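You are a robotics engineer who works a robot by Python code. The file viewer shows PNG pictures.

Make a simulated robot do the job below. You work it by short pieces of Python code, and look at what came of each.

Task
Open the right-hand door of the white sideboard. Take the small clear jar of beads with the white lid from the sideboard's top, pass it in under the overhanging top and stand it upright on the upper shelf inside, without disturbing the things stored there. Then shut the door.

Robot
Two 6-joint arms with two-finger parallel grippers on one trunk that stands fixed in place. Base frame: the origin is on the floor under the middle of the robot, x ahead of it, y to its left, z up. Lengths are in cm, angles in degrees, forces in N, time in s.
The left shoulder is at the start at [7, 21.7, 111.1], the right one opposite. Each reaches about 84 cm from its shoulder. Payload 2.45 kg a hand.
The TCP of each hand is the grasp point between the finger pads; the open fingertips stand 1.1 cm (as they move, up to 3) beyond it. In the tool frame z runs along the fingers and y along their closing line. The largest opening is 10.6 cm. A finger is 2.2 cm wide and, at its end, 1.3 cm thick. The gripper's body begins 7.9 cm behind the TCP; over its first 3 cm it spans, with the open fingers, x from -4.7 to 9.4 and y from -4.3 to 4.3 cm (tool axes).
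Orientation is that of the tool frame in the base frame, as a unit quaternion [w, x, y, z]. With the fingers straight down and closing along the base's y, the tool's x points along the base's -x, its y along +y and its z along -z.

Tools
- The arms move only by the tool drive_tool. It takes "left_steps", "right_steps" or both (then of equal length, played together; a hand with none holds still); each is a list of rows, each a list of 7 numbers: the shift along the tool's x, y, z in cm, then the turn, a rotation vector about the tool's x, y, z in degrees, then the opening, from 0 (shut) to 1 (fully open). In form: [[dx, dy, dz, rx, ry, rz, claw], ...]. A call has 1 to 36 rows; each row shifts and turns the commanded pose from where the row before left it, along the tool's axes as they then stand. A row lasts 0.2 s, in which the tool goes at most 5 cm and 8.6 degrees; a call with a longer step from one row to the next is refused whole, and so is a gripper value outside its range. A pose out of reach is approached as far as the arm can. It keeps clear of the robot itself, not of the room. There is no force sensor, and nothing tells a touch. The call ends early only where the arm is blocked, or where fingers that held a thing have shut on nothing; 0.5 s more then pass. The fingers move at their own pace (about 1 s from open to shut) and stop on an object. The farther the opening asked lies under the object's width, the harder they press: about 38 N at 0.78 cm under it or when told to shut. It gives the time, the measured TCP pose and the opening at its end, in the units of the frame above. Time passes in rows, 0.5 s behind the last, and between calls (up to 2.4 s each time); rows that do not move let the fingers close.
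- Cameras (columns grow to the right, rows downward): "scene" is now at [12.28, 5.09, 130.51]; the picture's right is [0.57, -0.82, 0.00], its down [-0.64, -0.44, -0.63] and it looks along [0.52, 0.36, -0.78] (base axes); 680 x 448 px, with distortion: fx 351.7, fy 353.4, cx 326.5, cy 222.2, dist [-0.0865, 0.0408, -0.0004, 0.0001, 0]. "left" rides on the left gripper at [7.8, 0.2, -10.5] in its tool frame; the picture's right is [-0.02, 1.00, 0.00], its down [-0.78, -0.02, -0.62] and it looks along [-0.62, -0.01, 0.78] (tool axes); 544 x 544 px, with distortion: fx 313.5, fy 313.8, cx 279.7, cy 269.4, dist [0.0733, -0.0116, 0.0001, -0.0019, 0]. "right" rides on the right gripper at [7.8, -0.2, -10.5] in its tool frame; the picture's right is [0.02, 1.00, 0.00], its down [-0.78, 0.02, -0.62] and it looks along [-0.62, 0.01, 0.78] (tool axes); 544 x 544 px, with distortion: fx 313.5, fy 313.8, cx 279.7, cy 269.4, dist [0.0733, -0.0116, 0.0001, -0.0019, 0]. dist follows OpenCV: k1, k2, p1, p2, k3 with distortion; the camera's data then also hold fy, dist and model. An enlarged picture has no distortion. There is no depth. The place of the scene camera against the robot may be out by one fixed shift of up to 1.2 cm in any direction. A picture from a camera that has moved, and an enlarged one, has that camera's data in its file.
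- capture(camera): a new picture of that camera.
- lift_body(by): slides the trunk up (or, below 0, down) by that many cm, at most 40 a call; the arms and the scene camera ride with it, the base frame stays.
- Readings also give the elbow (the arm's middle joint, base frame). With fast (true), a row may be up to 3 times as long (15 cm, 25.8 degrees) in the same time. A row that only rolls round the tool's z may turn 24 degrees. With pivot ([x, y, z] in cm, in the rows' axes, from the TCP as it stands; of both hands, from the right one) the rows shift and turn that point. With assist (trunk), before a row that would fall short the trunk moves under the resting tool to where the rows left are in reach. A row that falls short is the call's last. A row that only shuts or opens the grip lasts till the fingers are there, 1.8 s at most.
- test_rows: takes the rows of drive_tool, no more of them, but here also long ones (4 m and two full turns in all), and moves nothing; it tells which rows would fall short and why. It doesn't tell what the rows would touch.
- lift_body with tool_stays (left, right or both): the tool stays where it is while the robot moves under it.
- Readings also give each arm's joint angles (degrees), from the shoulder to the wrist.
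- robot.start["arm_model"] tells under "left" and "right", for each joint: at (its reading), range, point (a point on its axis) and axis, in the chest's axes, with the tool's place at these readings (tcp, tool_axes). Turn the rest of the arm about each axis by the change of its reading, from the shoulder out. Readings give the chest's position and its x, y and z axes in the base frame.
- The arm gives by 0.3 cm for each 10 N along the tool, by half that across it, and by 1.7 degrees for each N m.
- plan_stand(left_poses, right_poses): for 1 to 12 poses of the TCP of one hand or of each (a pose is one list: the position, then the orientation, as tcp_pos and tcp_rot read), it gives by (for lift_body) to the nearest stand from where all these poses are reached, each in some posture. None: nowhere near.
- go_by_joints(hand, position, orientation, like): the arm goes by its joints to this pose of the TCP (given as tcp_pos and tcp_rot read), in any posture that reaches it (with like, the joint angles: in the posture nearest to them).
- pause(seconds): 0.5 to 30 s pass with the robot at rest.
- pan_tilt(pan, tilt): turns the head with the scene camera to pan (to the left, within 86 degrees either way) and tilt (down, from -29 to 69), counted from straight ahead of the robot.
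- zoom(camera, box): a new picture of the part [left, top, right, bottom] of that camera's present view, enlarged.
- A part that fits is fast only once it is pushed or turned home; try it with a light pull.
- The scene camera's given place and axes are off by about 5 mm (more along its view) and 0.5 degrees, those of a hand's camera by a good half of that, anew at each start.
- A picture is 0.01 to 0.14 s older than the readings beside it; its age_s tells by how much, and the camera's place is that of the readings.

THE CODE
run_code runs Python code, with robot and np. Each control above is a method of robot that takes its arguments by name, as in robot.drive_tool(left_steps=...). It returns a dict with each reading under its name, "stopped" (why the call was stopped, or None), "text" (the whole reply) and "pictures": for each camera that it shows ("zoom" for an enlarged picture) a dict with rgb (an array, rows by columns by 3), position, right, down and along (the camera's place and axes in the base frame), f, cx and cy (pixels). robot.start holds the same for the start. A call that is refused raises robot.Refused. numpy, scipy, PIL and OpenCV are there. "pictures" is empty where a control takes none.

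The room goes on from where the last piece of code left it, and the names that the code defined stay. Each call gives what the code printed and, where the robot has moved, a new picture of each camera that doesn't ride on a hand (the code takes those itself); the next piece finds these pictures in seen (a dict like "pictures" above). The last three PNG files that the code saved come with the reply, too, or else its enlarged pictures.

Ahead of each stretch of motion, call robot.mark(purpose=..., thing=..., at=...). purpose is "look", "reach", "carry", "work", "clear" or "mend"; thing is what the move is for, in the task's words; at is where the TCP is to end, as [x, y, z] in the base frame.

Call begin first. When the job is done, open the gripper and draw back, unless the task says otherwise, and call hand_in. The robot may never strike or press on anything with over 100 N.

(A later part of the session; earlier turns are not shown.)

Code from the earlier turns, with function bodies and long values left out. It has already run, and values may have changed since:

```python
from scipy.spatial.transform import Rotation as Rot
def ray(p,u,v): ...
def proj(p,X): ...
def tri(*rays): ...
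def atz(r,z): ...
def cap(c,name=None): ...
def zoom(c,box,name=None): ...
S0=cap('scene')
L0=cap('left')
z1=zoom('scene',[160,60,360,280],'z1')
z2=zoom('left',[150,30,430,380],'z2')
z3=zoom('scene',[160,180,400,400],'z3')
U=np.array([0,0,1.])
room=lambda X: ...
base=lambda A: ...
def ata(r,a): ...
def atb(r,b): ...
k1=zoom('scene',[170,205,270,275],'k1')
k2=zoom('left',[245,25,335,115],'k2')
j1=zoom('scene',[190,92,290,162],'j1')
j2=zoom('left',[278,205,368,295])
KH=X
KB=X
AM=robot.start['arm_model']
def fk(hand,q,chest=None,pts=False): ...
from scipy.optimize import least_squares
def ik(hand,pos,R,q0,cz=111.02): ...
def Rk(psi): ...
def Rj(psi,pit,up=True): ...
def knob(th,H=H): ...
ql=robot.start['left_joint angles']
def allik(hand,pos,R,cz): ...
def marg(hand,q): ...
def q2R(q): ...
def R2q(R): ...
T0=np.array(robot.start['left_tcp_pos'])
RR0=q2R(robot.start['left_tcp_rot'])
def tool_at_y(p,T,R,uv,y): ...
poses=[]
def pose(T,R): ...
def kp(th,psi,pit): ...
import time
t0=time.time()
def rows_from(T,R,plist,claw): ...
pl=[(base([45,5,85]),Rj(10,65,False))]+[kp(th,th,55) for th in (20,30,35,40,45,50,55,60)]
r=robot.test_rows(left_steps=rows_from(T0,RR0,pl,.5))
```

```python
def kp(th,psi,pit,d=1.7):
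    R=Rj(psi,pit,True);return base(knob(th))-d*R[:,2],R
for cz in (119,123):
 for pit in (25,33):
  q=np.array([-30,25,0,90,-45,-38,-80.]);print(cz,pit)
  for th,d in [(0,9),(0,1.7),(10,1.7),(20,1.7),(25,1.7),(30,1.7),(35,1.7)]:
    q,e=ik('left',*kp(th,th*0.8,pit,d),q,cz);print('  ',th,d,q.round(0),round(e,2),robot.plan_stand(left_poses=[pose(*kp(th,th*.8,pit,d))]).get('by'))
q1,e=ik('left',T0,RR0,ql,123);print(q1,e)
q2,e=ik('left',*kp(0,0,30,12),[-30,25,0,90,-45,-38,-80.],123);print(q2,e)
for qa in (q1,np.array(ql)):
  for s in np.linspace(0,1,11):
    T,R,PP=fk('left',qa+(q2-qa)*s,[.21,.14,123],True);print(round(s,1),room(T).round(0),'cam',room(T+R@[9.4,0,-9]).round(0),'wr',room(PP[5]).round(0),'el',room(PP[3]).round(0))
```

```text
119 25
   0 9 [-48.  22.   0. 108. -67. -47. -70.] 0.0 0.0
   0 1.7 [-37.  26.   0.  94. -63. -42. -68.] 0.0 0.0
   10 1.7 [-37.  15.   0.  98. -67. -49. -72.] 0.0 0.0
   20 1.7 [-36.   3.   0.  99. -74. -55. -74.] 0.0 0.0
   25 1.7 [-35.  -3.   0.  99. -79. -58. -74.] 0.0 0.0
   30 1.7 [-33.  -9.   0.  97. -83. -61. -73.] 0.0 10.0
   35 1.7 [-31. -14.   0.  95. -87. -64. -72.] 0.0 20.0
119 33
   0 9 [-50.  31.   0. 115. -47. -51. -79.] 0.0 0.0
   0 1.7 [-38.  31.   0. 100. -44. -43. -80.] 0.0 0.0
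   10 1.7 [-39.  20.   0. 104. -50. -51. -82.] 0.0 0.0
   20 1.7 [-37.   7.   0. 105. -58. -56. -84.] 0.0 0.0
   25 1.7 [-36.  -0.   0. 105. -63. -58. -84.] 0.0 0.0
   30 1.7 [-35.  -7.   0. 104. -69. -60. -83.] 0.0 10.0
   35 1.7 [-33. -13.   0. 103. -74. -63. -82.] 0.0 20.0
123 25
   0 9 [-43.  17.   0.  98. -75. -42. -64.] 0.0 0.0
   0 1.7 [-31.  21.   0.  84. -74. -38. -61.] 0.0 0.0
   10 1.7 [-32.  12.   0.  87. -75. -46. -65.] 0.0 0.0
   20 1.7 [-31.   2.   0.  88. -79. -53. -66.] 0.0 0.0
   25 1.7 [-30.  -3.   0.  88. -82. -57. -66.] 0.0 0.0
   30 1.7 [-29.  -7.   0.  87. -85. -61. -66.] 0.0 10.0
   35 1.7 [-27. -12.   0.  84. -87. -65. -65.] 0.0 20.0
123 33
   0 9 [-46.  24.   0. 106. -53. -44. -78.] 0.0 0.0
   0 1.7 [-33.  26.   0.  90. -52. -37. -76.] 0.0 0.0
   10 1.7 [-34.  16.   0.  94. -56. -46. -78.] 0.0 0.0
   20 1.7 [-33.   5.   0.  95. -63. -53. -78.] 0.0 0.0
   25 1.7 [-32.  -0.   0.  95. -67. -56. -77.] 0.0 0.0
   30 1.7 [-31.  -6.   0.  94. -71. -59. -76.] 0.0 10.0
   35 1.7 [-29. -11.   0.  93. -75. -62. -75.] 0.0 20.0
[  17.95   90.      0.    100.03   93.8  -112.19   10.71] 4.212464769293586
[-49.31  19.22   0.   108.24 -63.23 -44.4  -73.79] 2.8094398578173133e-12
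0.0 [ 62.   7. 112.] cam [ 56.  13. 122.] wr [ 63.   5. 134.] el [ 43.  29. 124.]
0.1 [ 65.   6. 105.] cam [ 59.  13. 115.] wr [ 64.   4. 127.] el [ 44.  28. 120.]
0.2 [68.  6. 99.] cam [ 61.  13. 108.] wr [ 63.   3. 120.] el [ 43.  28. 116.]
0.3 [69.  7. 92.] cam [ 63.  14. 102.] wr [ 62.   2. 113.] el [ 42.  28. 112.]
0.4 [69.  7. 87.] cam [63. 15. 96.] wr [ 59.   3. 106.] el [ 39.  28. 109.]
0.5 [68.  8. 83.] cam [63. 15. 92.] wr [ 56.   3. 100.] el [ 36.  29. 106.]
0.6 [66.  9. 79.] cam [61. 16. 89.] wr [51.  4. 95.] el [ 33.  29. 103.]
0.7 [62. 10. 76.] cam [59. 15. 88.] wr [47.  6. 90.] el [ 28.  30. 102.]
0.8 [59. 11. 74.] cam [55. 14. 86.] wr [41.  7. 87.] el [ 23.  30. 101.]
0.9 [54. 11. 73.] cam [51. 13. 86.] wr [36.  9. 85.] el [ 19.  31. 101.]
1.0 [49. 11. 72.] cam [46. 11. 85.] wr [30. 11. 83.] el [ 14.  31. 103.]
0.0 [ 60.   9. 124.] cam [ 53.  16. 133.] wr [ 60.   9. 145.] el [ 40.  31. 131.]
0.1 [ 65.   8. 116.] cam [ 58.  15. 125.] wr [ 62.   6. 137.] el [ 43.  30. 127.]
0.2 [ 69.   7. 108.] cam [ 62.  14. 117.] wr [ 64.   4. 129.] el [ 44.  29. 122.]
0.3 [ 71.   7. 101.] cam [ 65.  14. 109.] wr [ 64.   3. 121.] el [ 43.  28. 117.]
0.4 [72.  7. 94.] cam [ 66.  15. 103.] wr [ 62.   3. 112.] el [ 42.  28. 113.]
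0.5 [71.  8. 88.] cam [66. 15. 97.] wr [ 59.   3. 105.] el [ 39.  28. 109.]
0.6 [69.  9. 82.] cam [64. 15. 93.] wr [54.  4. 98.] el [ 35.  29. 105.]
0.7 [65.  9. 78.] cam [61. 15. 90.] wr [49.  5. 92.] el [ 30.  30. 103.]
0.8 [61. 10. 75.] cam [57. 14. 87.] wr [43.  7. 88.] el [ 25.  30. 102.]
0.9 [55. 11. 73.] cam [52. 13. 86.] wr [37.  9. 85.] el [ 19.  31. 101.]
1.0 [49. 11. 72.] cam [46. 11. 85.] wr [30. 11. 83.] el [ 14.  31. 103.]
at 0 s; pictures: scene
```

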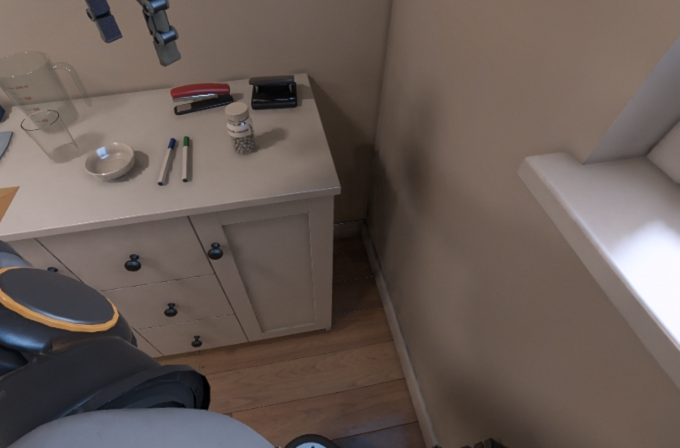

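```python
cz=121
for A,pit in [([54,11,90],55),([54,11,90],40),([52,8,92],50),([55,8,95],55),([52,8,88],45)]:
    q2,e=ik('left',base(A),Rj(0,pit),[-45,50,0,120,-20,-60,-80.],cz);print(A,pit,q2.round(0),round(e,2))
    for s in np.linspace(0.2,1,5):
        T,R,PP=fk('left',np.array(ql)+(q2-ql)*s,[.21,.14,cz],True);print('   ',round(s,1),room(T).round(0),'f',room(T+R@[0,7,1]).round(0),room(T+R@[0,-7,1]).round(0),'cam',room(T+R@[9.4,0,-9]).round(0),'wr',room(PP[5]).round(0),'el',room(PP[3]).round(0))
```

```text
[54, 11, 90] 55 [-42.  90.   0. 138.  21. -84. -65.] 8.66
    0.2 [ 62.   9. 113.] f [ 69.  12. 113.] [ 56.   6. 110.] cam [ 57.  15. 123.] wr [ 60.   3. 134.] el [ 42.  30. 127.]
    0.4 [ 64.   8. 105.] f [ 71.   9. 106.] [ 57.   9. 102.] cam [ 60.  13. 116.] wr [ 57.  -0. 124.] el [ 43.  29. 125.]
    0.6 [63.  8. 98.] f [69.  5. 98.] [57. 12. 95.] cam [ 61.  11. 110.] wr [ 53.  -1. 115.] el [ 44.  29. 123.]
    0.8 [59.  7. 91.] f [63.  1. 91.] [56. 13. 90.] cam [ 60.   8. 104.] wr [ 47.  -1. 108.] el [ 44.  29. 121.]
    1.0 [53.  5. 87.] f [55. -2. 85.] [53. 12. 87.] cam [55.  3. 99.] wr [ 40.   2. 103.] el [ 43.  30. 119.]
[54, 11, 90] 40 [-57.  90.   0. 140.  -5. -90. -53.] 6.33
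    0.2 [ 63.  10. 112.] f [ 69.  14. 113.] [ 58.   7. 109.] cam [ 57.  15. 122.] wr [ 60.   3. 132.] el [ 42.  29. 127.]
    0.4 [ 65.  11. 104.] f [ 72.  12. 106.] [ 59.  12. 100.] cam [ 60.  14. 115.] wr [ 57.  -1. 120.] el [ 44.  29. 125.]
    0.6 [64. 11. 97.] f [70.  8. 98.] [59. 15. 94.] cam [ 60.  12. 109.] wr [ 51.  -1. 110.] el [ 44.  28. 123.]
    0.8 [60.  9. 91.] f [64.  4. 91.] [57. 16. 90.] cam [ 57.   9. 104.] wr [ 44.   2. 103.] el [ 44.  29. 120.]
    1.0 [53.  7. 87.] f [54.  0. 86.] [53. 14. 87.] cam [ 51.   6. 100.] wr [ 35.   5. 100.] el [ 43.  30. 119.]
[52, 8, 92] 50 [-41.  90.   0. 144.  17. -90. -63.] 6.44
    0.2 [ 62.   9. 113.] f [ 68.  12. 114.] [ 56.   6. 110.] cam [ 57.  15. 123.] wr [ 59.   3. 134.] el [ 42.  30. 127.]
    0.4 [ 63.   9. 105.] f [ 70.   9. 107.] [ 57.   9. 102.] cam [ 59.  13. 117.] wr [ 56.  -1. 124.] el [ 43.  29. 125.]
    0.6 [62.  8. 99.] f [ 68.   4. 100.] [56. 12. 96.] cam [ 60.  10. 111.] wr [ 51.  -2. 115.] el [ 44.  29. 123.]
    0.8 [58.  6. 93.] f [62.  0. 93.] [55. 12. 92.] cam [ 58.   7. 106.] wr [ 44.  -1. 109.] el [ 44.  29. 121.]
    1.0 [52.  3. 89.] f [53. -3. 88.] [52. 11. 89.] cam [ 53.   2. 102.] wr [ 37.   1. 105.] el [ 43.  30. 119.]
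[55, 8, 95] 55 [-25.  90.   0. 140.  36. -91. -74.] 8.1
    0.2 [ 61.   8. 114.] f [ 68.  11. 115.] [ 55.   6. 112.] cam [ 57.  15. 124.] wr [ 59.   4. 135.] el [ 42.  30. 127.]
    0.4 [ 62.   7. 108.] f [ 69.   7. 109.] [ 56.   8. 105.] cam [ 60.  13. 119.] wr [ 57.  -0. 128.] el [ 43.  29. 126.]
    0.6 [ 61.   6. 102.] f [ 68.   3. 102.] [ 56.  10. 100.] cam [ 61.  10. 114.] wr [ 53.  -2. 120.] el [ 44.  29. 124.]
    0.8 [59.  4. 97.] f [63. -2. 96.] [56. 10. 96.] cam [ 61.   5. 110.] wr [ 48.  -2. 114.] el [ 44.  29. 122.]
    1.0 [55.  2. 93.] f [56. -5. 91.] [55.  9. 93.] cam [ 57.   0. 106.] wr [ 42.  -2. 110.] el [ 43.  29. 120.]
[52, 8, 88] 45 [-54.  90.   0. 142.   1. -86. -55.] 4.01
    0.2 [ 63.  10. 112.] f [ 69.  13. 113.] [ 57.   7. 109.] cam [ 57.  15. 122.] wr [ 60.   3. 132.] el [ 42.  29. 127.]
    0.4 [ 64.  10. 104.] f [ 71.  10. 105.] [ 58.  11. 100.] cam [ 60.  14. 115.] wr [ 57.  -1. 121.] el [ 44.  29. 125.]
    0.6 [63.  9. 96.] f [69.  6. 98.] [58. 14. 94.] cam [ 60.  12. 109.] wr [ 51.  -1. 111.] el [ 44.  28. 123.]
    0.8 [59.  8. 90.] f [63.  2. 90.] [56. 14. 89.] cam [ 57.   8. 103.] wr [ 43.   1. 104.] el [ 44.  29. 120.]
    1.0 [51.  5. 86.] f [52. -2. 85.] [52. 12. 86.] cam [51.  5. 99.] wr [ 35.   4. 101.] el [ 43.  30. 119.]
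at 0 s; pictures: none, as the robot has not moved
```

```python
cz=122
GP=np.array([[x,y,z] for x in(-1.2,1.2) for y in (-7,7) for z in (2,-4)]+[[x,y,z] for x in(-4.7,9.6) for y in(-4.3,4.3) for z in(-7.9,-13)]+[[0,0,3]])
def clr_board(T,R):
    A=room(T+GP@R.T)
    d=np.hypot(np.maximum(60.6-A[:,0],0),np.maximum(A[:,2]-82.5,0))
    dj=np.hypot(np.maximum(np.hypot(A[:,0]-75.6,A[:,1]-1.2)-2.7,0),np.maximum(A[:,2]-91.2,0))
    return d.min().round(1),dj.min().round(1)
qpre,e=ik('left',*kp(0,-5,33,9),[-30,25,0,90,-45,-38,-80.],cz);print(qpre,e)
for qv in ([-48,55,0,134,-15,-78,-72],[-52,50,0,130,-22,-68,-72]):
    qv=np.array(qv,float);print(qv)
    for qa,qb in((np.array(ql),qv),(qv,qpre)):
      for s in np.linspace(0.2,1,5):
        T,R,PP=fk('left',qa+(qb-qa)*s,[.21,.14,cz],True);print('   ',round(s,1),room(T).round(0),clr_board(T,R),'z',room(R[:,2]),'wr',room(PP[5]).round(0),'el',room(PP[3]).round(0))
```

```text
[-49.75  30.22   0.   107.61 -53.24 -41.96 -74.21] 6.682110106225782e-12
[-48.  55.   0. 134. -15. -78. -72.]
    0.2 [ 64.   8. 110.] (np.float64(24.2), np.float64(19.3)) z [ 0.14  0.22 -0.96] wr [ 61.   3. 131.] el [ 43.  29. 125.]
    0.4 [65.  7. 99.] (np.float64(12.3), np.float64(8.9)) z [ 0.32  0.33 -0.89] wr [ 58.   0. 119.] el [ 43.  29. 119.]
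    0.6 [63.  7. 90.] (np.float64(4.5), np.float64(3.9)) z [ 0.49  0.31 -0.81] wr [ 52.   0. 108.] el [ 41.  30. 114.]
    0.8 [58.  7. 85.] (np.float64(0.4), np.float64(8.9)) z [ 0.63  0.21 -0.74] wr [ 45.   2. 101.] el [ 36.  32. 110.]
    1.0 [52.  7. 83.] (np.float64(4.6), np.float64(16.8)) z [ 0.74  0.08 -0.66] wr [36.  5. 98.] el [ 30.  35. 108.]
    0.2 [54.  8. 81.] (np.float64(3.2), np.float64(15.5)) z [ 0.79  0.05 -0.61] wr [37.  7. 95.] el [ 28.  35. 107.]
    0.4 [55.  9. 79.] (np.float64(2.8), np.float64(15.1)) z [ 0.82  0.03 -0.57] wr [37.  8. 92.] el [ 26.  35. 106.]
    0.6 [55. 10. 77.] (np.float64(3.3), np.float64(15.6)) z [ 0.84  0.   -0.54] wr [36. 10. 89.] el [ 23.  35. 105.]
    0.8 [54. 11. 74.] (np.float64(4.4), np.float64(17.1)) z [ 0.85 -0.03 -0.53] wr [35. 11. 86.] el [ 21.  34. 104.]
    1.0 [52. 12. 71.] (np.float64(5.8), np.float64(19.6)) z [ 0.84 -0.07 -0.54] wr [34. 13. 83.] el [ 19.  33. 103.]
[-52.  50.   0. 130. -22. -68. -72.]
    0.2 [ 65.   8. 109.] (np.float64(23.2), np.float64(18.1)) z [ 0.16  0.2  -0.97] wr [ 62.   3. 130.] el [ 43.  29. 124.]
    0.4 [66.  7. 97.] (np.float64(10.3), np.float64(7.0)) z [ 0.34  0.29 -0.89] wr [ 59.   1. 117.] el [ 43.  29. 118.]
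    0.6 [64.  7. 88.] (np.float64(1.9), np.float64(3.2)) z [ 0.51  0.26 -0.82] wr [ 53.   1. 106.] el [ 40.  30. 112.]
    0.8 [58.  7. 82.] (np.float64(0.0), np.float64(9.1)) z [ 0.65  0.15 -0.74] wr [44.  4. 98.] el [ 34.  33. 109.]
    1.0 [52.  8. 80.] (np.float64(5.8), np.float64(18.1)) z [ 0.75  0.02 -0.66] wr [35.  7. 94.] el [ 27.  36. 108.]
    0.2 [53.  9. 79.] (np.float64(4.9), np.float64(17.2)) z [ 0.79  0.   -0.62] wr [36.  9. 92.] el [ 26.  35. 107.]
    0.4 [53.  9. 77.] (np.float64(4.5), np.float64(16.9)) z [ 0.81 -0.01 -0.58] wr [36. 10. 90.] el [ 24.  35. 106.]
    0.6 [53. 10. 75.] (np.float64(4.7), np.float64(17.2)) z [ 0.83 -0.03 -0.56] wr [35. 11. 88.] el [ 22.  35. 105.]
    0.8 [53. 11. 73.] (np.float64(5.2), np.float64(18.1)) z [ 0.84 -0.05 -0.54] wr [35. 12. 85.] el [ 20.  34. 104.]
    1.0 [52. 12. 71.] (np.float64(5.8), np.float64(19.6)) z [ 0.84 -0.07 -0.54] wr [34. 13. 83.] el [ 19.  33. 103.]
at 0 s; pictures: none, as the robot has not moved
```

```python
from scipy.spatial.transform import Slerp,RotationSpline
from scipy.interpolate import CubicSpline
def path(keys,step=3.5,ang=7.0,ease=True,nmin=2):
    Ts=np.array([k[0] for k in keys]);Rs=Rot.from_matrix(np.array([k[1] for k in keys]))
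    d=[max(np.linalg.norm(Ts[i+1]-Ts[i])/step,np.degrees((Rs[i].inv()*Rs[i+1]).magnitude())/ang,1e-3) for i in range(len(keys)-1)]
    t=np.r_[0,np.cumsum(d)]
    from scipy.interpolate import PchipInterpolator
    cs=PchipInterpolator(t,room(Ts));sl=Slerp(t,Rs)
    n=max(nmin,int(np.ceil(t[-1]))+(2 if ease else 0))
    while True:
        w=np.ones(n)
        if ease and n>=4: w[0]=w[-1]=.35;w[1]=w[-2]=.75
        s=np.minimum(np.cumsum(w)/w.sum()*t[-1],t[-1])
        pl=[(base(cs(x)),sl(x).as_matrix()) for x in s]
        rw=np.array(rows_from(Ts[0],keys[0][1],pl,0))
        if np.linalg.norm(rw[:,:3],axis=1).max()<4.9 and np.linalg.norm(rw[:,3:6],axis=1).max()<8.5: return pl
        n+=1
def chk(pl,q,cz,every=2):
    for i,(T,R) in enumerate(pl):
        q,e=ik('left',T,R,q,cz)
        if i%every==0 or i==len(pl)-1 or e>.1: print('  ',i,room(T).round(1),q.round(0),round(e,2),[float(x) for x in clr_board(T,R)])
    return q
qv=np.array([-27,66,0,136,22,-95,-65.])
for s in np.linspace(0.2,1,5):
    T,R,PP=fk('left',np.array(ql)+(qv-ql)*s,[.21,.14,cz],True);print('   ',round(s,1),room(T).round(0),clr_board(T,R),'z',room(R[:,2]),'x',room(R[:,0]),'wr',room(PP[5]).round(0),'el',room(PP[3]).round(0))
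VIA=(T,R)
pl=path([VIA,(base([51.5,7.5,80]),Rj(3,42)),kp(0,-5,33,9)])
chk(pl,qv,cz,1)
```

```text
0.2 [ 62.   8. 113.] (np.float64(27.8), np.float64(22.6)) z [ 0.09  0.19 -0.98] x [-0.44  0.89  0.13] wr [ 60.   4. 134.] el [ 43.  30. 126.]
    0.4 [ 62.   6. 105.] (np.float64(19.0), np.float64(13.8)) z [ 0.2   0.29 -0.94] x [-0.1   0.96  0.28] wr [ 58.   0. 125.] el [ 44.  29. 122.]
    0.6 [61.  5. 97.] (np.float64(12.2), np.float64(7.7)) z [ 0.32  0.31 -0.89] x [0.25 0.88 0.4 ] wr [ 54.  -1. 117.] el [ 43.  29. 117.]
    0.8 [58.  4. 92.] (np.float64(7.0), np.float64(8.7)) z [ 0.44  0.26 -0.86] x [0.54 0.69 0.48] wr [ 48.  -2. 111.] el [ 41.  30. 113.]
    1.0 [54.  3. 88.] (np.float64(5.8), np.float64(14.6)) z [ 0.53  0.17 -0.83] x [0.72 0.44 0.54] wr [ 42.  -1. 107.] el [ 38.  31. 110.]
   0 [53.3  3.4 88. ] [-29.  66.   0. 137.  19. -94. -66.] 0.0 [5.7, 15.0]
   1 [52.7  4.1 86.8] [-34.  65.   0. 137.  12. -91. -68.] 0.0 [5.3, 15.9]
   2 [52.1  5.1 84.9] [-41.  60.   0. 137.   1. -86. -73.] 0.0 [5.0, 17.0]
   3 [51.7  6.1 82.7] [-46.  53.   0. 135. -10. -79. -80.] 0.0 [5.5, 17.9]
   4 [51.5  7.3 80.4] [-49.  47.   0. 131. -20. -71. -84.] 0.0 [6.3, 18.7]
   5 [51.5  8.5 77.8] [-51.  41.   0. 125. -29. -62. -85.] 0.0 [6.7, 19.0]
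   6 [51.6  9.9 74.8] [-52.  35.   0. 118. -39. -52. -82.] 0.0 [6.5, 19.3]
   7 [51.7 11.  72.3] [-51.  32.   0. 111. -48. -45. -77.] 0.0 [6.1, 19.5]
   8 [51.8 11.5 71.2] [-50.  30.   0. 108. -53. -42. -74.] 0.0 [5.8, 19.6]
at 0 s; pictures: none, as the robot has not moved
```

```python
ST={}
def upd(r,show=True):
    ST['T']=np.array(r['left_tcp_pos']);ST['R']=q2R(r['left_tcp_rot']);ST['q']=np.array(r['left_joint angles']);ST['cz']=r['chest position'][2];ST['w']=r['left_gripper_width'];ST['r']=r
    if show: print('t',r['t'],'stopped',r['stopped'],'room',room(ST['T']),'z',room(ST['R'][:,2]),'w',ST['w'],'q',ST['q'],'cz',ST['cz'])
def mark(p,thing,T): robot.mark(purpose=p,thing=thing,at=[float(x) for x in T])
mark('reach','knob of the right-hand door',kp(0,-5,33)[0])
r=robot.lift_body(by=11);upd(r)
r=robot.go_by_joints(hand='left',position=[float(x) for x in VIA[0]],orientation=R2q(VIA[1]),like=[float(x) for x in qv]);upd(r);print(r['text'])
pl=path([(ST['T'],ST['R']),(base([51.5,7.5,80]),Rj(3,42)),kp(0,-3,33,8)])
print(robot.test_rows(left_steps=rows_from(ST['T'],ST['R'],pl,.62))['text'])
```

```text
t 1.8 stopped None room [ 59.99   9.27 122.22] z [-0. -0. -1.] w 10.57 q [  27.5  103.2    0.    98.4  107.3 -115.3    9.1] cz 122.17
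t 4.3 stopped None room [53.68  3.06 88.37] z [ 0.53  0.17 -0.83] w 10.57 q [-26.9  65.8   0.  136.2  21.7 -95.3 -65.1] cz 122.12
t: 4.3
left_tcp_pos: [35.58, 40.31, 88.37]
left_tcp_rot: [-0.125, 0.762, 0.579, 0.261]
left_gripper_width: 10.57
left_joint angles: [-26.9, 65.8, 0.0, 136.2, 21.7, -95.3, -65.1]
left_elbow: [3.89, 48.88, 109.95]
right_tcp_pos: [31.33, -15.45, 52.45]
right_tcp_rot: [0.0, 0.001, 1.0, 0.0]
right_gripper_width: 10.61
right_joint angles: [-10.0, -8.2, 0.0, 70.1, -9.4, -60.4, 3.3]
right_elbow: [4.72, -17.27, 92.91]
trunk travel left (down, up): [-69.3, 24.7]
chest position: [0.18, 0.18, 122.12]
chest axes: [[1.0, 0.0, -0.0015], [0.0, 1.0, -0.0012], [0.0015, 0.0012, 1.0]]
head pan, tilt: [34.6, 50.8]
every row is in reach
at 4 s; pictures: scene
```

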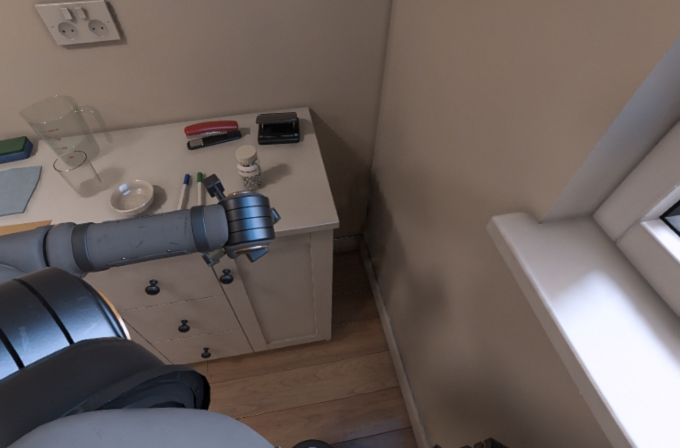

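```python
def hcap(name=None):
    p=cap('left',name);p['T']=ST['T'].copy();p['R']=ST['R'].copy();return p
def hzoom(box,name=None):
    p=zoom('left',box,name);p['T']=ST['T'].copy();p['R']=ST['R'].copy();return p
for p in (L0,z2,k2,j2): p['T']=T0;p['R']=RR0
L1=hcap('L1')
def drive(pl,claw,start=None,**kw):
    T,R=start if start is not None else ST.get('cmd',(ST['T'],ST['R']))
    r=robot.drive_tool(left_steps=rows_from(T,R,pl,claw),**kw);upd(r);ST['cmd']=pl[-1]
    print('err',room(ST['T']-pl[-1][0]),np.degrees(Rot.from_matrix(pl[-1][1].T@ST['R']).as_rotvec()))
    return r
r=drive(pl,np.linspace(.95,.62,len(pl)),start=VIA)
L2=hcap('L2')
```

```text
t 6.7 stopped None room [52.59 10.89 70.54] z [ 0.84 -0.05 -0.54] w 6.54 q [-46.4  27.9   0.  106.  -52.1 -42.7 -77. ] cz 122.09
err [-0.06 -0.33 -0.07] [-0.09  0.14  0.05]
at 7 s; pictures: scene, L1.png, L2.png
```

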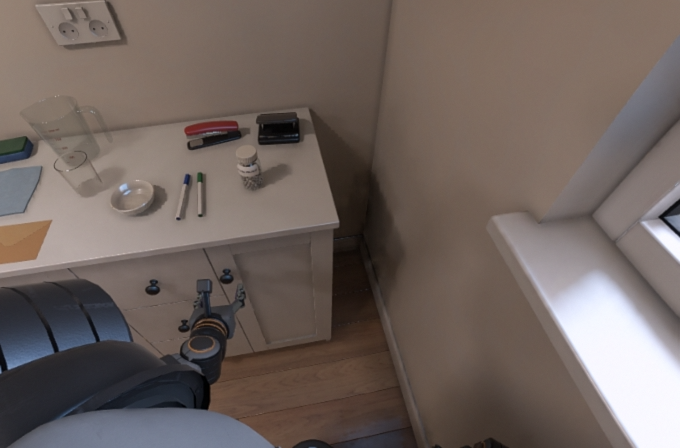

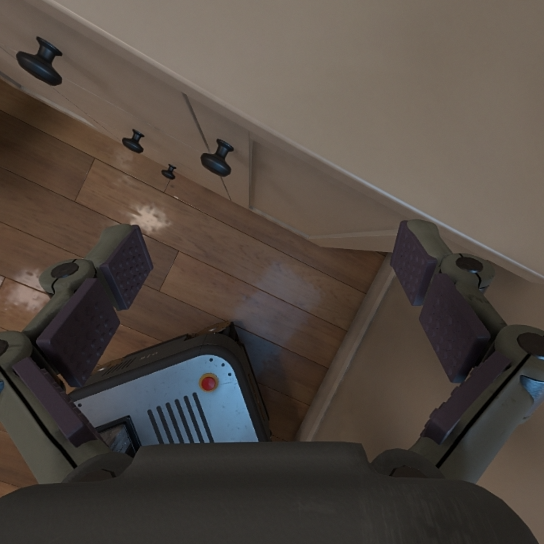

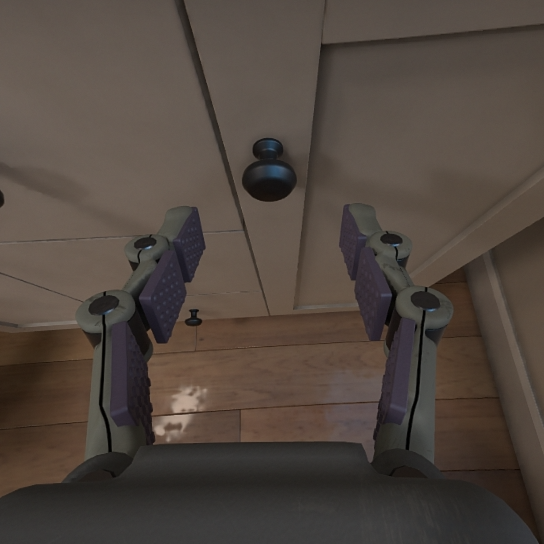

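```python
S1=seen['scene']
obs=[(k2,(238,268)),(L1,(215.5,164)),(L2,(269.5,180))]
print([ (room(x) if i==0 else x) for i,x in enumerate(tri(*[ray(p,*uv) for p,uv in obs]))])
obsb=[(k2,(304,343)),(L1,(225.5,144)),(L2,(267.5,148))]
print([ (room(x) if i==0 else x) for i,x in enumerate(tri(*[ray(p,*uv) for p,uv in obsb]))])
# calibrate with fingers
def cray(p,uv,c):
    o,d=ray(p,*uv);R=p['R']
    return o+R@c[:3],R@Rot.from_rotvec(np.radians(c[3:6])).apply(R.T@d)
fing=[(L0,10.57,[((401,221),1,1),((390,262),-1,1),((138,225),1,-1),((153,266),-1,-1)]),(L2,6.54,[((344,205),1,1),((339,244),-1,1),((197,207),1,-1),((205,246),-1,-1)])]
def res(x):
    c=x[:6];out=list(c[:3]/.3)+list(c[3:]/.3)
    for j,(p,w,L) in enumerate(fing):
        for uv,sx,sy in L:
            X=p['T']+p['R']@[sx*1.08,sy*w/2,x[6+j]];o,d=cray(p,uv,c);out+=list(np.cross(X-o,d)/.06)
    out.append((x[6]-1.05)/.1)
    for X,ob in((x[8:11],obs),(x[11:14],obsb)):
        for p,uv in ob:
            o,d=cray(p,uv,c);out+=list(np.cross(X-o,d)/.15)
    return out
s=least_squares(res,np.r_[np.zeros(6),1,2,KH,KB]);CAL=s.x[:6];print(s.x[:8],room(s.x[8:11]),room(s.x[11:14]),s.cost)
hr=lambda p,u,v: cray(p,(u,v),CAL)
KR=room(s.x[8:11]);ad=room(s.x[11:14])[0]
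print('door left edge',room(ata(hr(L2,185,0),ad)),room(ata(hr(L2,246,232),ad)))
for z in (20,25,30): print('base corner',room(atz(hr(L1,233,323),z)),atz(hr(L1,233,323),z))
```

```text
[array([59.42, 10.95, 66.33]), [0.24, 0.11, 0.18]]
[array([61.77, 10.92, 66.29]), [0.23, 0.09, 0.2]]
[-0.25  0.4   0.37  0.07  0.04 -0.06  1.02  2.58] [59.82 10.74 65.43] [62.18 10.71 65.45] 6.985087651457574
door left edge [62.18 13.4  73.82] [62.18 13.62 53.4 ]
base corner [33.14 -1.68 20.  ] [24.5  22.37 20.  ]
base corner [34.42 -1.32 25.  ] [25.15 23.54 25.  ]
base corner [35.7  -0.96 30.  ] [25.79 24.7  30.  ]
at 7 s; pictures: none, as the robot has not moved
```

```python
s1z=zoom('scene',[170,250,280,325],'s1z')
s1y=zoom('scene',[160,95,360,245],'s1y')
```

```text
at 7 s; pictures: s1z.png, s1y.png
```

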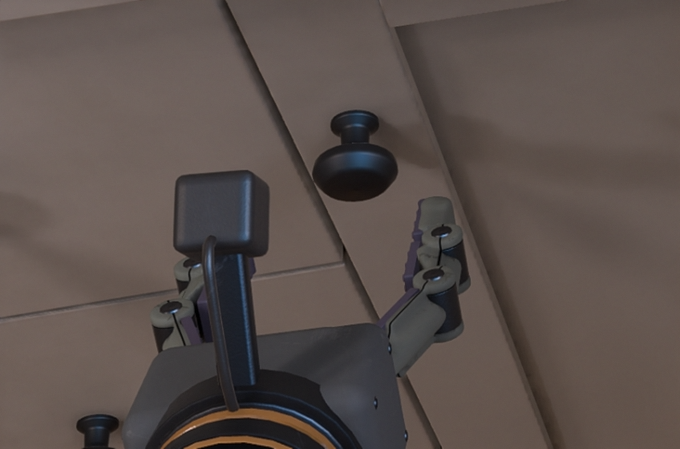

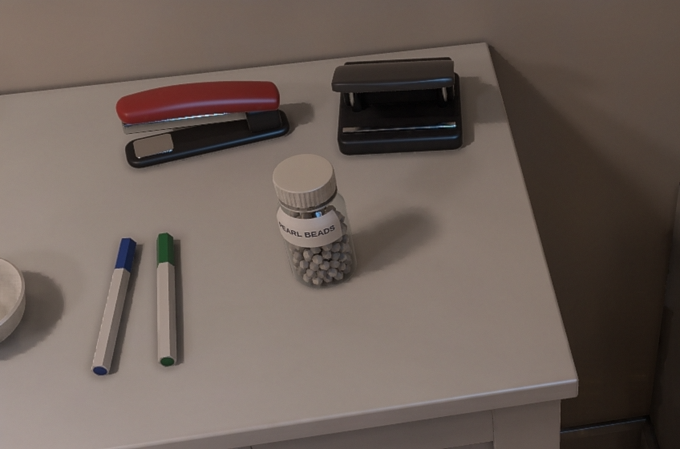

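```python
def sray(p,uv,c):
    o,d=ray(p,*uv);return o+c[:3],Rot.from_rotvec(np.radians(c[3:6])).apply(d)
f1=dict(S0)
LM={'knob':([(k1,(313,313)),(s1z,(355,172))],obs),
 'kbase':([(k1,(314,257)),(s1z,(355,124))],obsb),
 'lid':([(j1,(320,109)),(s1y,(303,173))],[(j2,(294,396))]),
 'cf':([(z1,(505,262)),(s1y,(578,380))],[(z2,(79,324))]),
 'cb':([(z1,(437,32)),(s1y,(486,42))],[(z2,(367,517))]),
 'ge':([(z1,(191,247)),(s1y,(167,361))],[(z2,(365,145))]),
 'be':([(z1,(140,254)),(s1y,(100,370))],[(z2,(419,93))])}
names=list(LM)
def res(x):
    c=x[:6];cs=x[8:14];out=list(c[:3]/.3)+list(c[3:]/.3)+list(cs[:3]/.7)+list(cs[3:]/.5)
    for j,(p,w,L) in enumerate(fing):
        for uv,sx,sy in L:
            X=p['T']+p['R']@[sx*1.08,sy*w/2,x[6+j]];o,d=cray(p,uv,c);out+=list(np.cross(X-o,d)/.06)
    out.append((x[6]-1.05)/.1)
    X=L2['T']+L2['R']@[1.08,3.27,x[7]];o,d=sray(s1z,(419,200),cs);out+=list(np.cross(X-o,d)/.15)
    X=T0+RR0@[-1.08,5.29,x[6]];o,d=sray(S0,(121,34),cs);out+=list(np.cross(X-o,d)/.25)
    X=T0+RR0@[1.08,5.29,x[6]];o,d=sray(S0,(106,40),cs);out+=list(np.cross(X-o,d)/.25)
    for i,n in enumerate(names):
        X=x[14+3*i:17+3*i]
        for p,uv in LM[n][0]: o,d=sray(p,uv,cs);out+=list(np.cross(X-o,d)/.15)
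        for p,uv in LM[n][1]: o,d=cray(p,uv,c);out+=list(np.cross(X-o,d)/.15)
    return out
x0=np.r_[np.zeros(6),1,2,np.zeros(6),np.tile(KH,len(names))]
s=least_squares(res,x0);CAL=s.x[:6];SC=s.x[8:14];print(s.x[:14],s.cost)
G={n:room(s.x[14+3*i:17+3*i]) for i,n in enumerate(names)}
for n in G: print(n,G[n])
sr=lambda p,u,v: sray(p,(u,v),SC)
ad=G['kbase'][0]
for nm,uv in dict(tl=(158,73),tr=(451,33),bl=(280,324),br=(445,295)).items(): print(nm,room(ata(sr(z3,*uv),ad)))
X=base(G['knob'])
print('dia',104/k1['f']*((X-k1['position'])@k1['along']), np.linalg.norm(hr(L2,242.5,180)[1]-hr(L2,297,180)[1])*np.linalg.norm(X-hr(L2,0,0)[0]))
for uv in [(83,0),(300,147),(543,274)]: print('edge L1',room(atz(hr(L1,*uv),G['cf'][2])))
```

```text
[-0.25  0.4   0.33  0.08  0.06 -0.07  0.99  2.55  0.58  0.32 -1.11  0.17
  0.18 -0.37] 10.088063589020942
knob [59.81 10.76 65.41]
kbase [62.17 10.73 65.44]
lid [76.76  0.81 89.71]
cf [ 61.13 -17.38  79.25]
cb [107.72 -17.76  79.07]
ge [68.22 13.24 80.36]
be [68.29 18.21 80.31]
tl [62.17 13.53 76.18]
tr [ 62.17 -16.28  75.81]
bl [62.17 13.58  7.5 ]
br [ 62.17 -16.05   6.45]
dia 3.646749180184726 3.4182569609764095
edge L1 [62.19 18.53 79.25]
edge L1 [61.09  3.69 79.25]
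edge L1 [ 61.21 -16.4   79.25]
at 7 s; pictures: none, as the robot has not moved
```

```python
K0=G['knob'][:2].copy();KZ=G['knob'][2];H=np.array([62.8,-15.8])
def knob(th,Hh=None):
    Hh=H if Hh is None else Hh
    t=np.radians(th);M=np.array([[np.cos(t),-np.sin(t)],[np.sin(t),np.cos(t)]]);return np.r_[Hh+M@(K0-Hh),KZ]
g=kp(0,-3,33,1.7);g=(g[0]+base([0,.15,0]),g[1])
mark('reach','knob of the right-hand door',g[0])
pl=path([ST['cmd'],g],step=2.5)
r=drive(pl,np.linspace(.6,.5,len(pl)))
L3=hcap('L3')
o,d=hr(L3,272,232);print(proj(dict(L3,position=o),base(G['knob'])))
```

```text
t 8.9 stopped None room [58.44 11.05 66.28] z [ 0.84 -0.04 -0.54] w 5.32 q [-34.2  27.6   0.   89.6 -52.8 -34.8 -75.4] cz 122.09
err [ 0.06  0.07 -0.06] [0.07 0.01 0.06]
[[274.74 233.19]]
at 9 s; pictures: scene, L3.png
```

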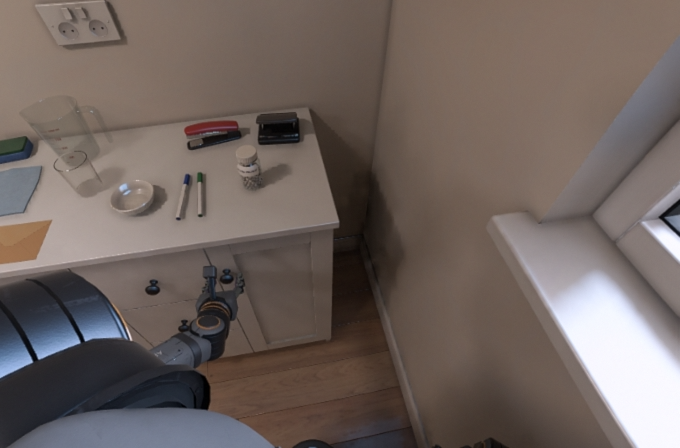

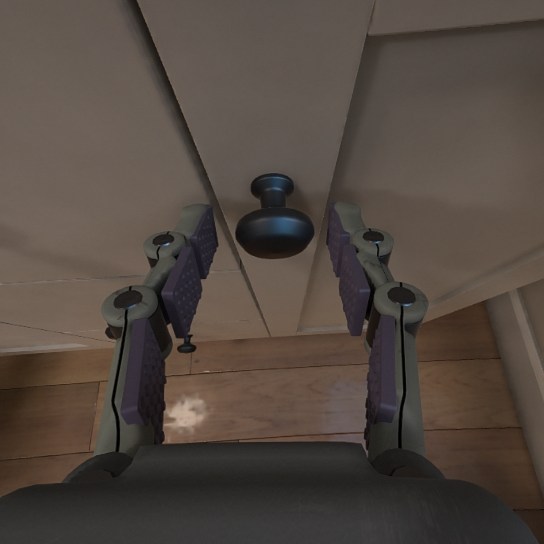

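```python
g=kp(0,-3,33,1.7)
r=drive([g],0.0)
r=drive([g],0.0) if ST['w']>3.8 else r
L4=hcap('L4')
ths=[.8,2.2,4.2,6.6,9.2,12,15,18,21,23.5,25.5,27,28]
pl=[kp(t,-3+t*.8,33,1.7) for t in ths]
print(robot.test_rows(left_steps=rows_from(*g,pl,0))['text'])
chk(pl,ST['q'],ST['cz'],3)
```

```text
t 10.0 stopped None room [58.37 10.97 66.4 ] z [ 0.84 -0.04 -0.55] w 3.43 q [-34.   27.4   0.   89.7 -52.3 -35.  -76.2] cz 122.09
err [-0.02  0.13  0.06] [ 0.01 -0.12  0.03]
every row is in reach
   0 [58.  10.8 66.3] [-34.  27.   0.  90. -53. -35. -76.] 0.0 [0.0, 13.0]
   3 [55.3 10.2 66.3] [-35.  21.   0.  93. -55. -41. -77.] 0.0 [2.6, 15.1]
   6 [51.6  8.9 66.3] [-35.  13.   0.  95. -59. -47. -78.] 0.0 [5.6, 17.9]
   9 [48.1  7.  66.3] [-34.   3.   0.  96. -65. -52. -78.] 0.0 [8.4, 20.7]
   12 [46.3  5.8 66.3] [-33.  -2.   0.  95. -69. -55. -78.] 0.0 [9.7, 22.1]
at 10 s; pictures: scene, L4.png
```

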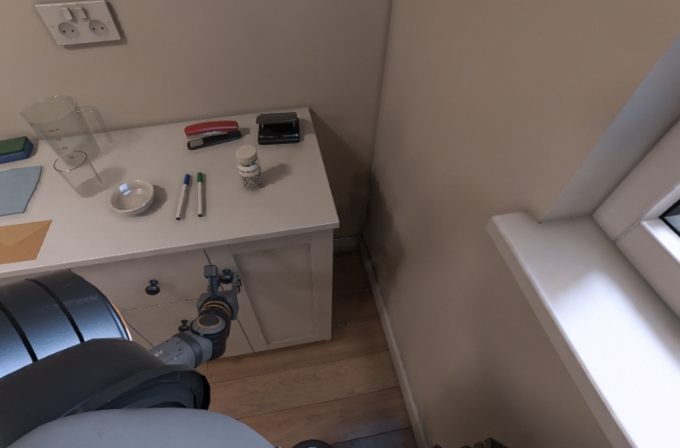

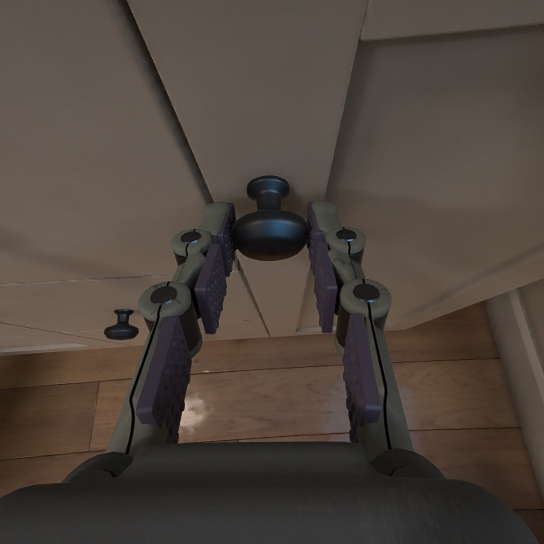

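```python
ths=[.8,2.2,4.2,6.6,9.2,12,15,18,21,24,26.5,28.5,30]
pl=[kp(t,-3+t*.8,33,1.7) for t in ths]
tx=robot.test_rows(left_steps=rows_from(*g,pl,0))['text'];print(tx)
if 'every row' not in tx:
    ths=[.8,2.2,4.2,6.6,9.2,12,15,18,21,23.5,25.5,27,28];pl=[kp(t,-3+t*.8,33,1.7) for t in ths]
mark('work','right-hand door',pl[-1][0])
r=drive(pl,0.0)
L5=hcap('L5')
s2=zoom('scene',[170,200,400,400],'s2')
```

```text
every row is in reach
t 13.1 stopped None room [45.38  5.47 66.4 ] z [ 0.77  0.33 -0.54] w 3.47 q [-31.8  -4.9   0.   94.9 -70.9 -58.4 -76.9] cz 122.13
err [-0.22  0.28  0.06] [ 1.82  0.05 -0.81]
at 13 s; pictures: scene, L5.png, s2.png
```

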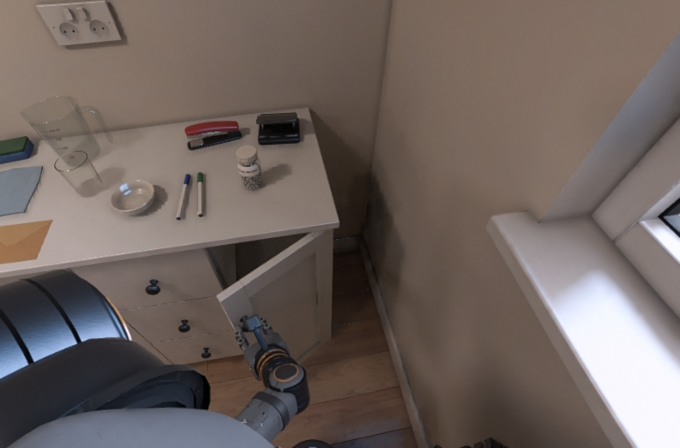

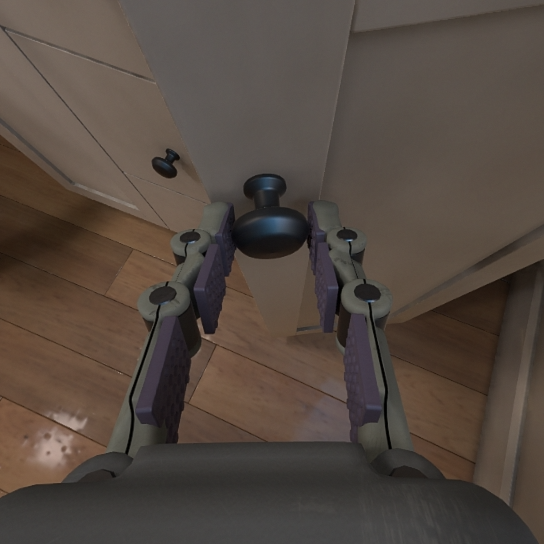

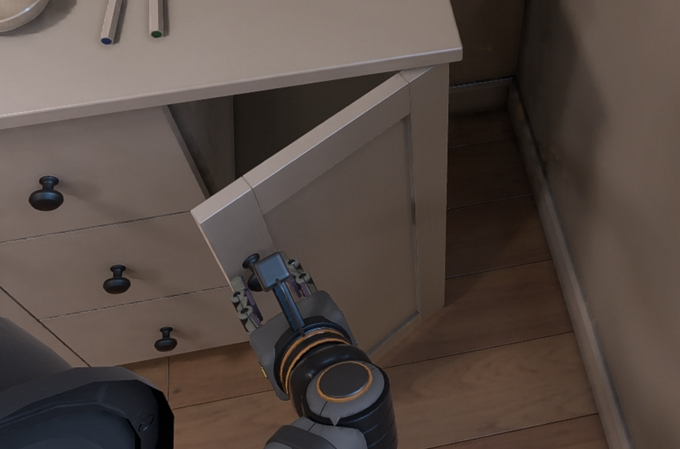

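```python
H=np.array([62.1,-16.2])
kn=room(ST['T']+1.7*ST['R'][:,2]);v=kn[:2]-H;v0=K0-H
TH=np.degrees(np.arctan2(v[1],v[0])-np.arctan2(v0[1],v0[0]));print(TH,np.linalg.norm(v),np.linalg.norm(v0))
def dvec(th):
    t=np.radians(th);return np.array([-np.sin(t),np.cos(t),0]),np.array([np.cos(t),np.sin(t),0])
def dpt(th,r,n,z):
    u,w=dvec(th);return np.r_[H,z]+u*r+w*n
def dco(th,A):
    u,w=dvec(th);A=np.array(A)-np.r_[H,0];return np.stack([A@u,A@w,A[...,2]],-1)
for z in (76,76.5,77,77.5):
    print(z,[dco(TH,room(atz(sr(s2,*uv),z))) for uv in [(199,223),(190,210),(408,84),(399,73)]])
```

```text
29.868300485815652 27.050466776593954 27.056021545966267
76 [array([29.62,  0.99, 76.  ]), array([29.58,  2.69, 76.  ]), array([ 5.13,  0.61, 76.  ]), array([ 4.93,  2.35, 76.  ])]
76.5 [array([29.65,  0.69, 76.5 ]), array([29.61,  2.38, 76.5 ]), array([ 5.36,  0.32, 76.5 ]), array([ 5.16,  2.04, 76.5 ])]
77 [array([29.69,  0.4 , 77.  ]), array([29.65,  2.07, 77.  ]), array([ 5.58,  0.02, 77.  ]), array([ 5.38,  1.73, 77.  ])]
77.5 [array([29.72,  0.1 , 77.5 ]), array([29.69,  1.76, 77.5 ]), array([ 5.81, -0.27, 77.5 ]), array([ 5.61,  1.42, 77.5 ])]
at 13 s; pictures: none, as the robot has not moved
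```

```python
def gpts(w):
    zt=np.interp(w,[0,3.5,5.3,6.54,8,10.57],[3,2.95,2.75,2.55,2.15,1.0]);P=[]
    for s in(-1,1):
        for dz in np.arange(0,7.1,.5):
            t=np.interp(dz,[0,2,3.2,4.5,6.5,7],[1.3,1.5,2.2,2.0,2.8,2.8])
            for x in(-1.1,0,1.1):
                P+=[[x,s*w/2,zt-dz],[x,s*(w/2+t),zt-dz]]
        for f in (.33,.66):
            for x in(-1.2,1.2): P.append([x,s*((w/2+2.8)*(1-f)+4.3*f),(zt-7)*(1-f)-8*f])
    for z in(-7.9,-10,-13,-16,-19,-22,-25):
        for x,y in[(-4.7,0),(4.7,0),(0,4.6),(0,-4.6),(-3.3,4.3),(3.3,4.3),(-3.3,-4.3),(3.3,-4.3)]:P.append([x,y,z])
    for x in(6,9.8):
        for y in(-1.7,1.9):
            for z in(-9,-11,-13.5):P.append([x,y,z])
    return np.array(P)
def boxd(A,lo,hi):
    q=np.maximum(np.array(lo)-A,A-np.array(hi));return (np.linalg.norm(np.maximum(q,0),axis=1)+np.minimum(q.max(1),0))
DT=77.1
def cdoor(T,R,w,th): 
    A=dco(th,room(T+gpts(w)@R.T));return round(float(boxd(A,[0,0,6],[29.7,1.8,DT]).min()),2),round(float(boxd(A,[25.4,-3.2,KZ-1.6],[28.6,-1.5,KZ+1.6]).min()),2)
def cboard(T,R,w):
    A=room(T+gpts(w)@R.T);return round(float(min(boxd(A,[61.1,-17.5,77.3],[108,80,79.3]).min(),boxd(A,[62.1,13.7,5],[108,80,78]).min())),2)
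def Rzy(z,y):
    z=base(z);z/=np.linalg.norm(z);y=base(y);y-=z*(y@z);y/=np.linalg.norm(y);return np.stack([np.cross(y,z),y,z],1)
Ra=Rj(-28,52);Rb=Rzy([1.5,-9.3,-19.6],[-.2,-1,0])
sl=Slerp([30,88],Rot.from_matrix([Ra,Rb]))
def cage(th,R,w,r=27.3,ov=2.6,side=1,gap=0):
    Pp=gpts(w);f=Pp[(Pp[:,1]*side<0)&(Pp[:,2]>-5)];A=room(f@R.T)
    z=DT-ov-A[:,2].min();A0=dpt(th,r,0,z);D=dco(th,A0+A);D=D[(D[:,2]<DT+.1)&(D[:,0]<29.8)]
    n=(1.8+gap-D[:,1].min()) if side>0 else (-gap-D[:,1].max())
    return base(dpt(th,r,n,z)),R
W=7.2
c0=cage(30,Ra,W,r=28,ov=3,gap=1.2)
Tn,Rn=ST['cmd']
k1_=(Tn-3.5*Rn[:,2]+base([0,.4,1.5]),Rj(17,35))
k2_=(base(dpt(30,31,-5.5,79)),Rj(-8,43))
k3_=(c0[0]+base(dvec(30)[0])*3+U*5,Rj(-25,50))
pl_a=path([(Tn,Rn),k1_,k2_,k3_,c0],step=3)
q=ST['q']
for T,R in pl_a:
    q,e=ik('left',T,R,q,122.1);print(dco(30,room(T)),q.round(0),round(e,2),cdoor(T,R,W,30),cboard(T,R,W))
ths=[30.5,33,37,42,47,52,57,62,67,72,76,80,83,85.5,87,88]
pl_b=[cage(t,sl(t).as_matrix(),W,r=np.interp(t,[30,88],[28,27]),ov=np.interp(t,[30,88],[3,2.6])) for t in ths]
for t,(T,R) in zip(ths,pl_b):
    q,e=ik('left',T,R,q,122.1);print(t,dco(t,room(T)),q.round(0),round(e,2),cdoor(T,R,W,t))
print(robot.test_rows(left_steps=rows_from(Tn,Rn,pl_a+pl_b,.68))['text'])
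```

```text
[26.96 -4.41 67.1 ] [-34.  -6.   0.  98. -71. -55. -79.] 0.0 (1.3, 1.48) 16.14
[27.41 -5.87 68.76] [-38.  -8.   0. 104. -72. -53. -83.] 0.0 (2.7, 1.97) 16.47
[27.83 -6.47 71.12] [-44.  -9.   0. 112. -67. -50. -91.] 0.0 (3.1, 3.13) 16.33
[28.64 -6.44 73.79] [-50.  -5.   0. 120. -59. -47. -99.] 0.0 (2.97, 5.38) 16.31
[29.69 -6.12 76.39] [ -57.    3.    0.  128.  -49.  -47. -104.] 0.0 (2.86, 7.91) 16.65
[30.71 -5.66 78.48] [-64.  20.   0. 134. -42. -50. -99.] 0.0 (2.97, 9.8) 16.28
[31.36 -4.65 79.9 ] [-66.  37.   0. 136. -35. -56. -92.] 1.45 (3.33, 10.9) 15.28
[31.4  -2.22 81.08] [-66.  55.   0. 136. -28. -60. -84.] 3.77 (3.68, 11.63) 12.82
[31.04 -0.25 81.64] [-66.  67.   0. 134. -23. -58. -80.] 5.74 (3.43, 12.11) 10.61
[30.04  0.26 80.37] [-66.  71.   0. 131. -22. -54. -77.] 5.01 (2.39, 10.82) 9.52
[28.72  0.07 77.98] [-66.  73.   0. 127. -22. -49. -76.] 2.98 (1.62, 8.43) 8.98
[28.   -0.17 76.64] [-66.  73.   0. 126. -22. -46. -75.] 1.75 (1.03, 7.09) 8.99
30.5 [27.99 -1.39 76.67] [-66.  71.   0. 128. -21. -47. -78.] 1.33 (-0.0, 7.19)
33 [27.95 -1.27 76.79] [-66.  71.   0. 129. -20. -47. -79.] 1.18 (0.05, 7.37)
37 [27.88 -1.19 76.98] [-66.  71.   0. 132. -17. -47. -80.] 0.8 (0.08, 7.68)
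42 [27.79 -1.19 77.21] [-66.  71.   0. 134. -14. -48. -80.] 0.11 (0.05, 8.08)
47 [27.71 -1.25 77.43] [-61.  58.   0. 136.  -5. -48. -98.] 0.0 (0.02, 8.12)
52 [27.62 -1.27 77.64] [ -56.   44.    0.  137.    2.  -51. -115.] 0.0 (-0.0, 8.15)
57 [27.53 -1.17 77.84] [ -52.   33.    0.  138.    7.  -56. -127.] 0.0 (-0.0, 8.23)
62 [27.45 -1.06 78.02] [ -48.   22.    0.  138.    9.  -61. -137.] 0.0 (-0.0, 8.3)
67 [27.36 -0.95 78.19] [ -44.   12.    0.  137.   10.  -66. -145.] 0.0 (0.0, 8.37)
72 [27.28 -0.85 78.36] [ -41.    3.    0.  136.    9.  -71. -150.] 0.0 (0.0, 8.44)
76 [27.21 -0.77 78.47] [ -37.   -2.    0.  135.    8.  -74. -153.] 0.0 (-0.0, 8.5)
80 [27.14 -0.6  78.58] [ -34.   -6.    0.  133.    8.  -77. -155.] 0.0 (0.0, 8.59)
83 [27.09 -0.45 78.66] [ -32.   -8.    0.  132.    8.  -79. -155.] 0.0 (-0.0, 8.67)
85.5 [27.04 -0.34 78.72] [ -30.  -10.    0.  131.    8.  -81. -155.] 0.0 (-0.0, 8.73)
87 [27.02 -0.27 78.76] [ -29.  -10.    0.  130.    8.  -82. -155.] 0.0 (0.0, 8.77)
88 [27.   -0.23 78.78] [ -28.  -11.    0.  130.    8.  -82. -154.] 0.0 (0.0, 8.8)
left hand would fall short: row 7, 8, 9, 19, 20, 21, 22, 23, 24, 25, 26, 27, 28 (row 7: joint 1 at its end (1 is at the shoulder); short by 1.1 cm and 3.0 degrees; the last pose is in reach with the trunk moved by 5.0 cm; with assist the robot looks for a place from which the rows are in reach)
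at 13 s; pictures: scene
```

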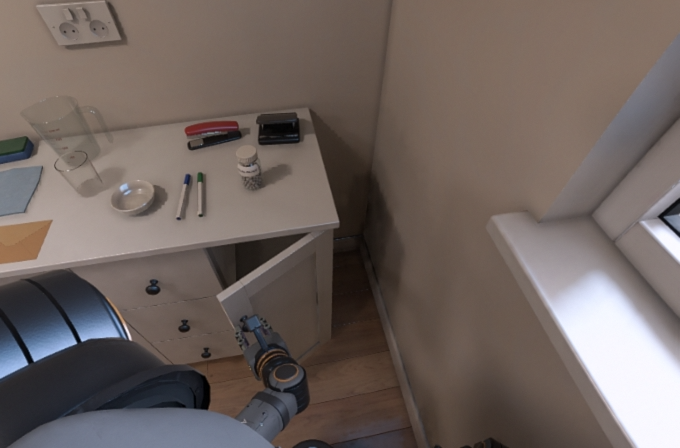

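```python
mL=AM['left'];IDX=[0,1,3,4,5,6]
AX=[np.array(mL['axis'][i])/np.linalg.norm(mL['axis'][i]) for i in IDX];PT=[np.array(mL['point'][i]) for i in IDX];AT=np.array(mL['at'])[IDX]
KK=[np.array([[0,-a[2],a[1]],[a[2],0,-a[0]],[-a[1],a[0],0]]) for a in AX];KK2=[k@k for k in KK];I3=np.eye(3)
TCP0=np.array(mL['tcp']);RT0=Rot.from_matrix(np.array(mL['tool_axes']).T).as_matrix()
def fk6(x,cz):
    R=I3;t=np.zeros(3);a=np.radians(x-AT);s=np.sin(a);c=1-np.cos(a)
    for i in range(6):
        Ri=I3+s[i]*KK[i]+c[i]*KK2[i];t=t+R@(PT[i]-Ri@PT[i]);R=R@Ri
    return R@TCP0+t+np.array([.2,.16,cz]),R@RT0
LO=np.array([-60,-5,8,-155,-108,-162.]);HI=np.array([160,62,139,155,-15,162.])
relu=lambda v: np.maximum(v,0)
def optimise(x0,n,cost,xinit,cz,wv=.04,wa=.12):
    # cost(i,T,R)-> residual list (fixed length per i)
    def rowres(i,x):
        T,R=fk6(x,cz);return np.r_[cost(i,T,R),relu(LO-x)*2,relu(x-HI)*2]
    D1=np.eye(n+1)[1:]-np.eye(n+1)[:-1];D2=D1[1:]-D1[:-1]
    Wj=np.diag([1,.6,1,.7,.8,.7])
    M=np.vstack([np.kron(D1*wv,Wj),np.kron(D2*wa,Wj)])
    def f(X): 
        Xr=X.reshape(n,6);return np.r_[np.concatenate([rowres(i,Xr[i]) for i in range(n)]),M@np.r_[x0,X]]
    from scipy.linalg import block_diag
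    def J(X):
        Xr=X.reshape(n,6);B=[]
        for i in range(n):
            r0=rowres(i,Xr[i]);B.append(np.stack([(rowres(i,Xr[i]+.01*np.eye(6)[j])-r0)/.01 for j in range(6)],1))
        return np.vstack([block_diag(*B),M[:,6:]])
    s=least_squares(f,np.array(xinit).ravel(),J,max_nfev=60);return s.x.reshape(n,6),s.cost
W=8.2;Pp=gpts(W);cz=122.1
fin=(Pp[:,1]<0)&(Pp[:,2]>-5);fout=~fin
padc=np.array([0,-W/2,0.9])   # middle of the inner finger's end pad
def keypose(th,xi,r=27.3):
    def res(x):
        T,R=fk6(x,cz);D=dco(th,room(T+R@padc));A=dco(th,room(T+Pp[fout]@R.T))
        yd=room(R[:,1])@dvec(th)[1]
        return np.r_[(D-[r,2.4,DT-1.6])*3,relu(1.8-boxd(A,[0,0,6],[29.7,1.8,DT]).min())*3,relu(LO-x)*2,relu(x-HI)*2,relu(yd+.72)*30,(x-xi)*.02]
    s=least_squares(res,xi);return s.x
for th,xi in [(30,[-48,50,132,-10,-65,-85]),(45,[-45,35,135,-5,-70,-100]),(60,[-40,20,135,0,-75,-115]),(75,[-30,5,133,5,-80,-130]),(85,[-25,-3,130,10,-85,-140]),(88,[-25,-3,130,10,-85,-140])]:
    x=keypose(th,np.array(xi,float));T,R=fk6(x,cz);print(th,x.round(0),dco(th,room(T)),'z',room(R[:,2]),'y',room(R[:,1]),cdoor(T,R,W,th),robot.plan_stand(left_poses=[pose(T,R)]).get('by'))
```

```text
30 [-54.  55. 127. -10. -53. -94.] [24.86 -0.92 76.29] z [ 0.58 -0.18 -0.79] y [-0.28 -0.96  0.02] (-0.77, 7.86) 0.0
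45 [ -46.   34.  133.   -1.  -64. -104.] [24.93 -0.74 76.95] z [ 0.46 -0.16 -0.87] y [-0.03 -0.99  0.16] (-0.49, 7.76) 0.0
60 [ -40.   15.  135.    4.  -73. -114.] [25.28 -0.74 77.42] z [ 0.3  -0.22 -0.93] y [ 0.11 -0.96  0.27] (-0.14, 7.79) 0.0
75 [ -32.    1.  132.    9.  -81. -129.] [26.24 -0.99 77.74] z [ 0.12 -0.33 -0.94] y [ 0.06 -0.94  0.34] (-0.12, 7.96) 0.0
85 [ -26.   -5.  128.   13.  -85. -140.] [27.21 -0.98 77.98] z [-0.   -0.41 -0.91] y [-0.05 -0.91  0.41] (0.09, 8.14) 0.0
88 [ -25.   -5.  126.   16.  -84. -139.] [27.34 -0.87 78.14] z [-0.03 -0.45 -0.89] y [-0.04 -0.89  0.45] (0.07, 8.17) 0.0
at 13 s; pictures: scene
```

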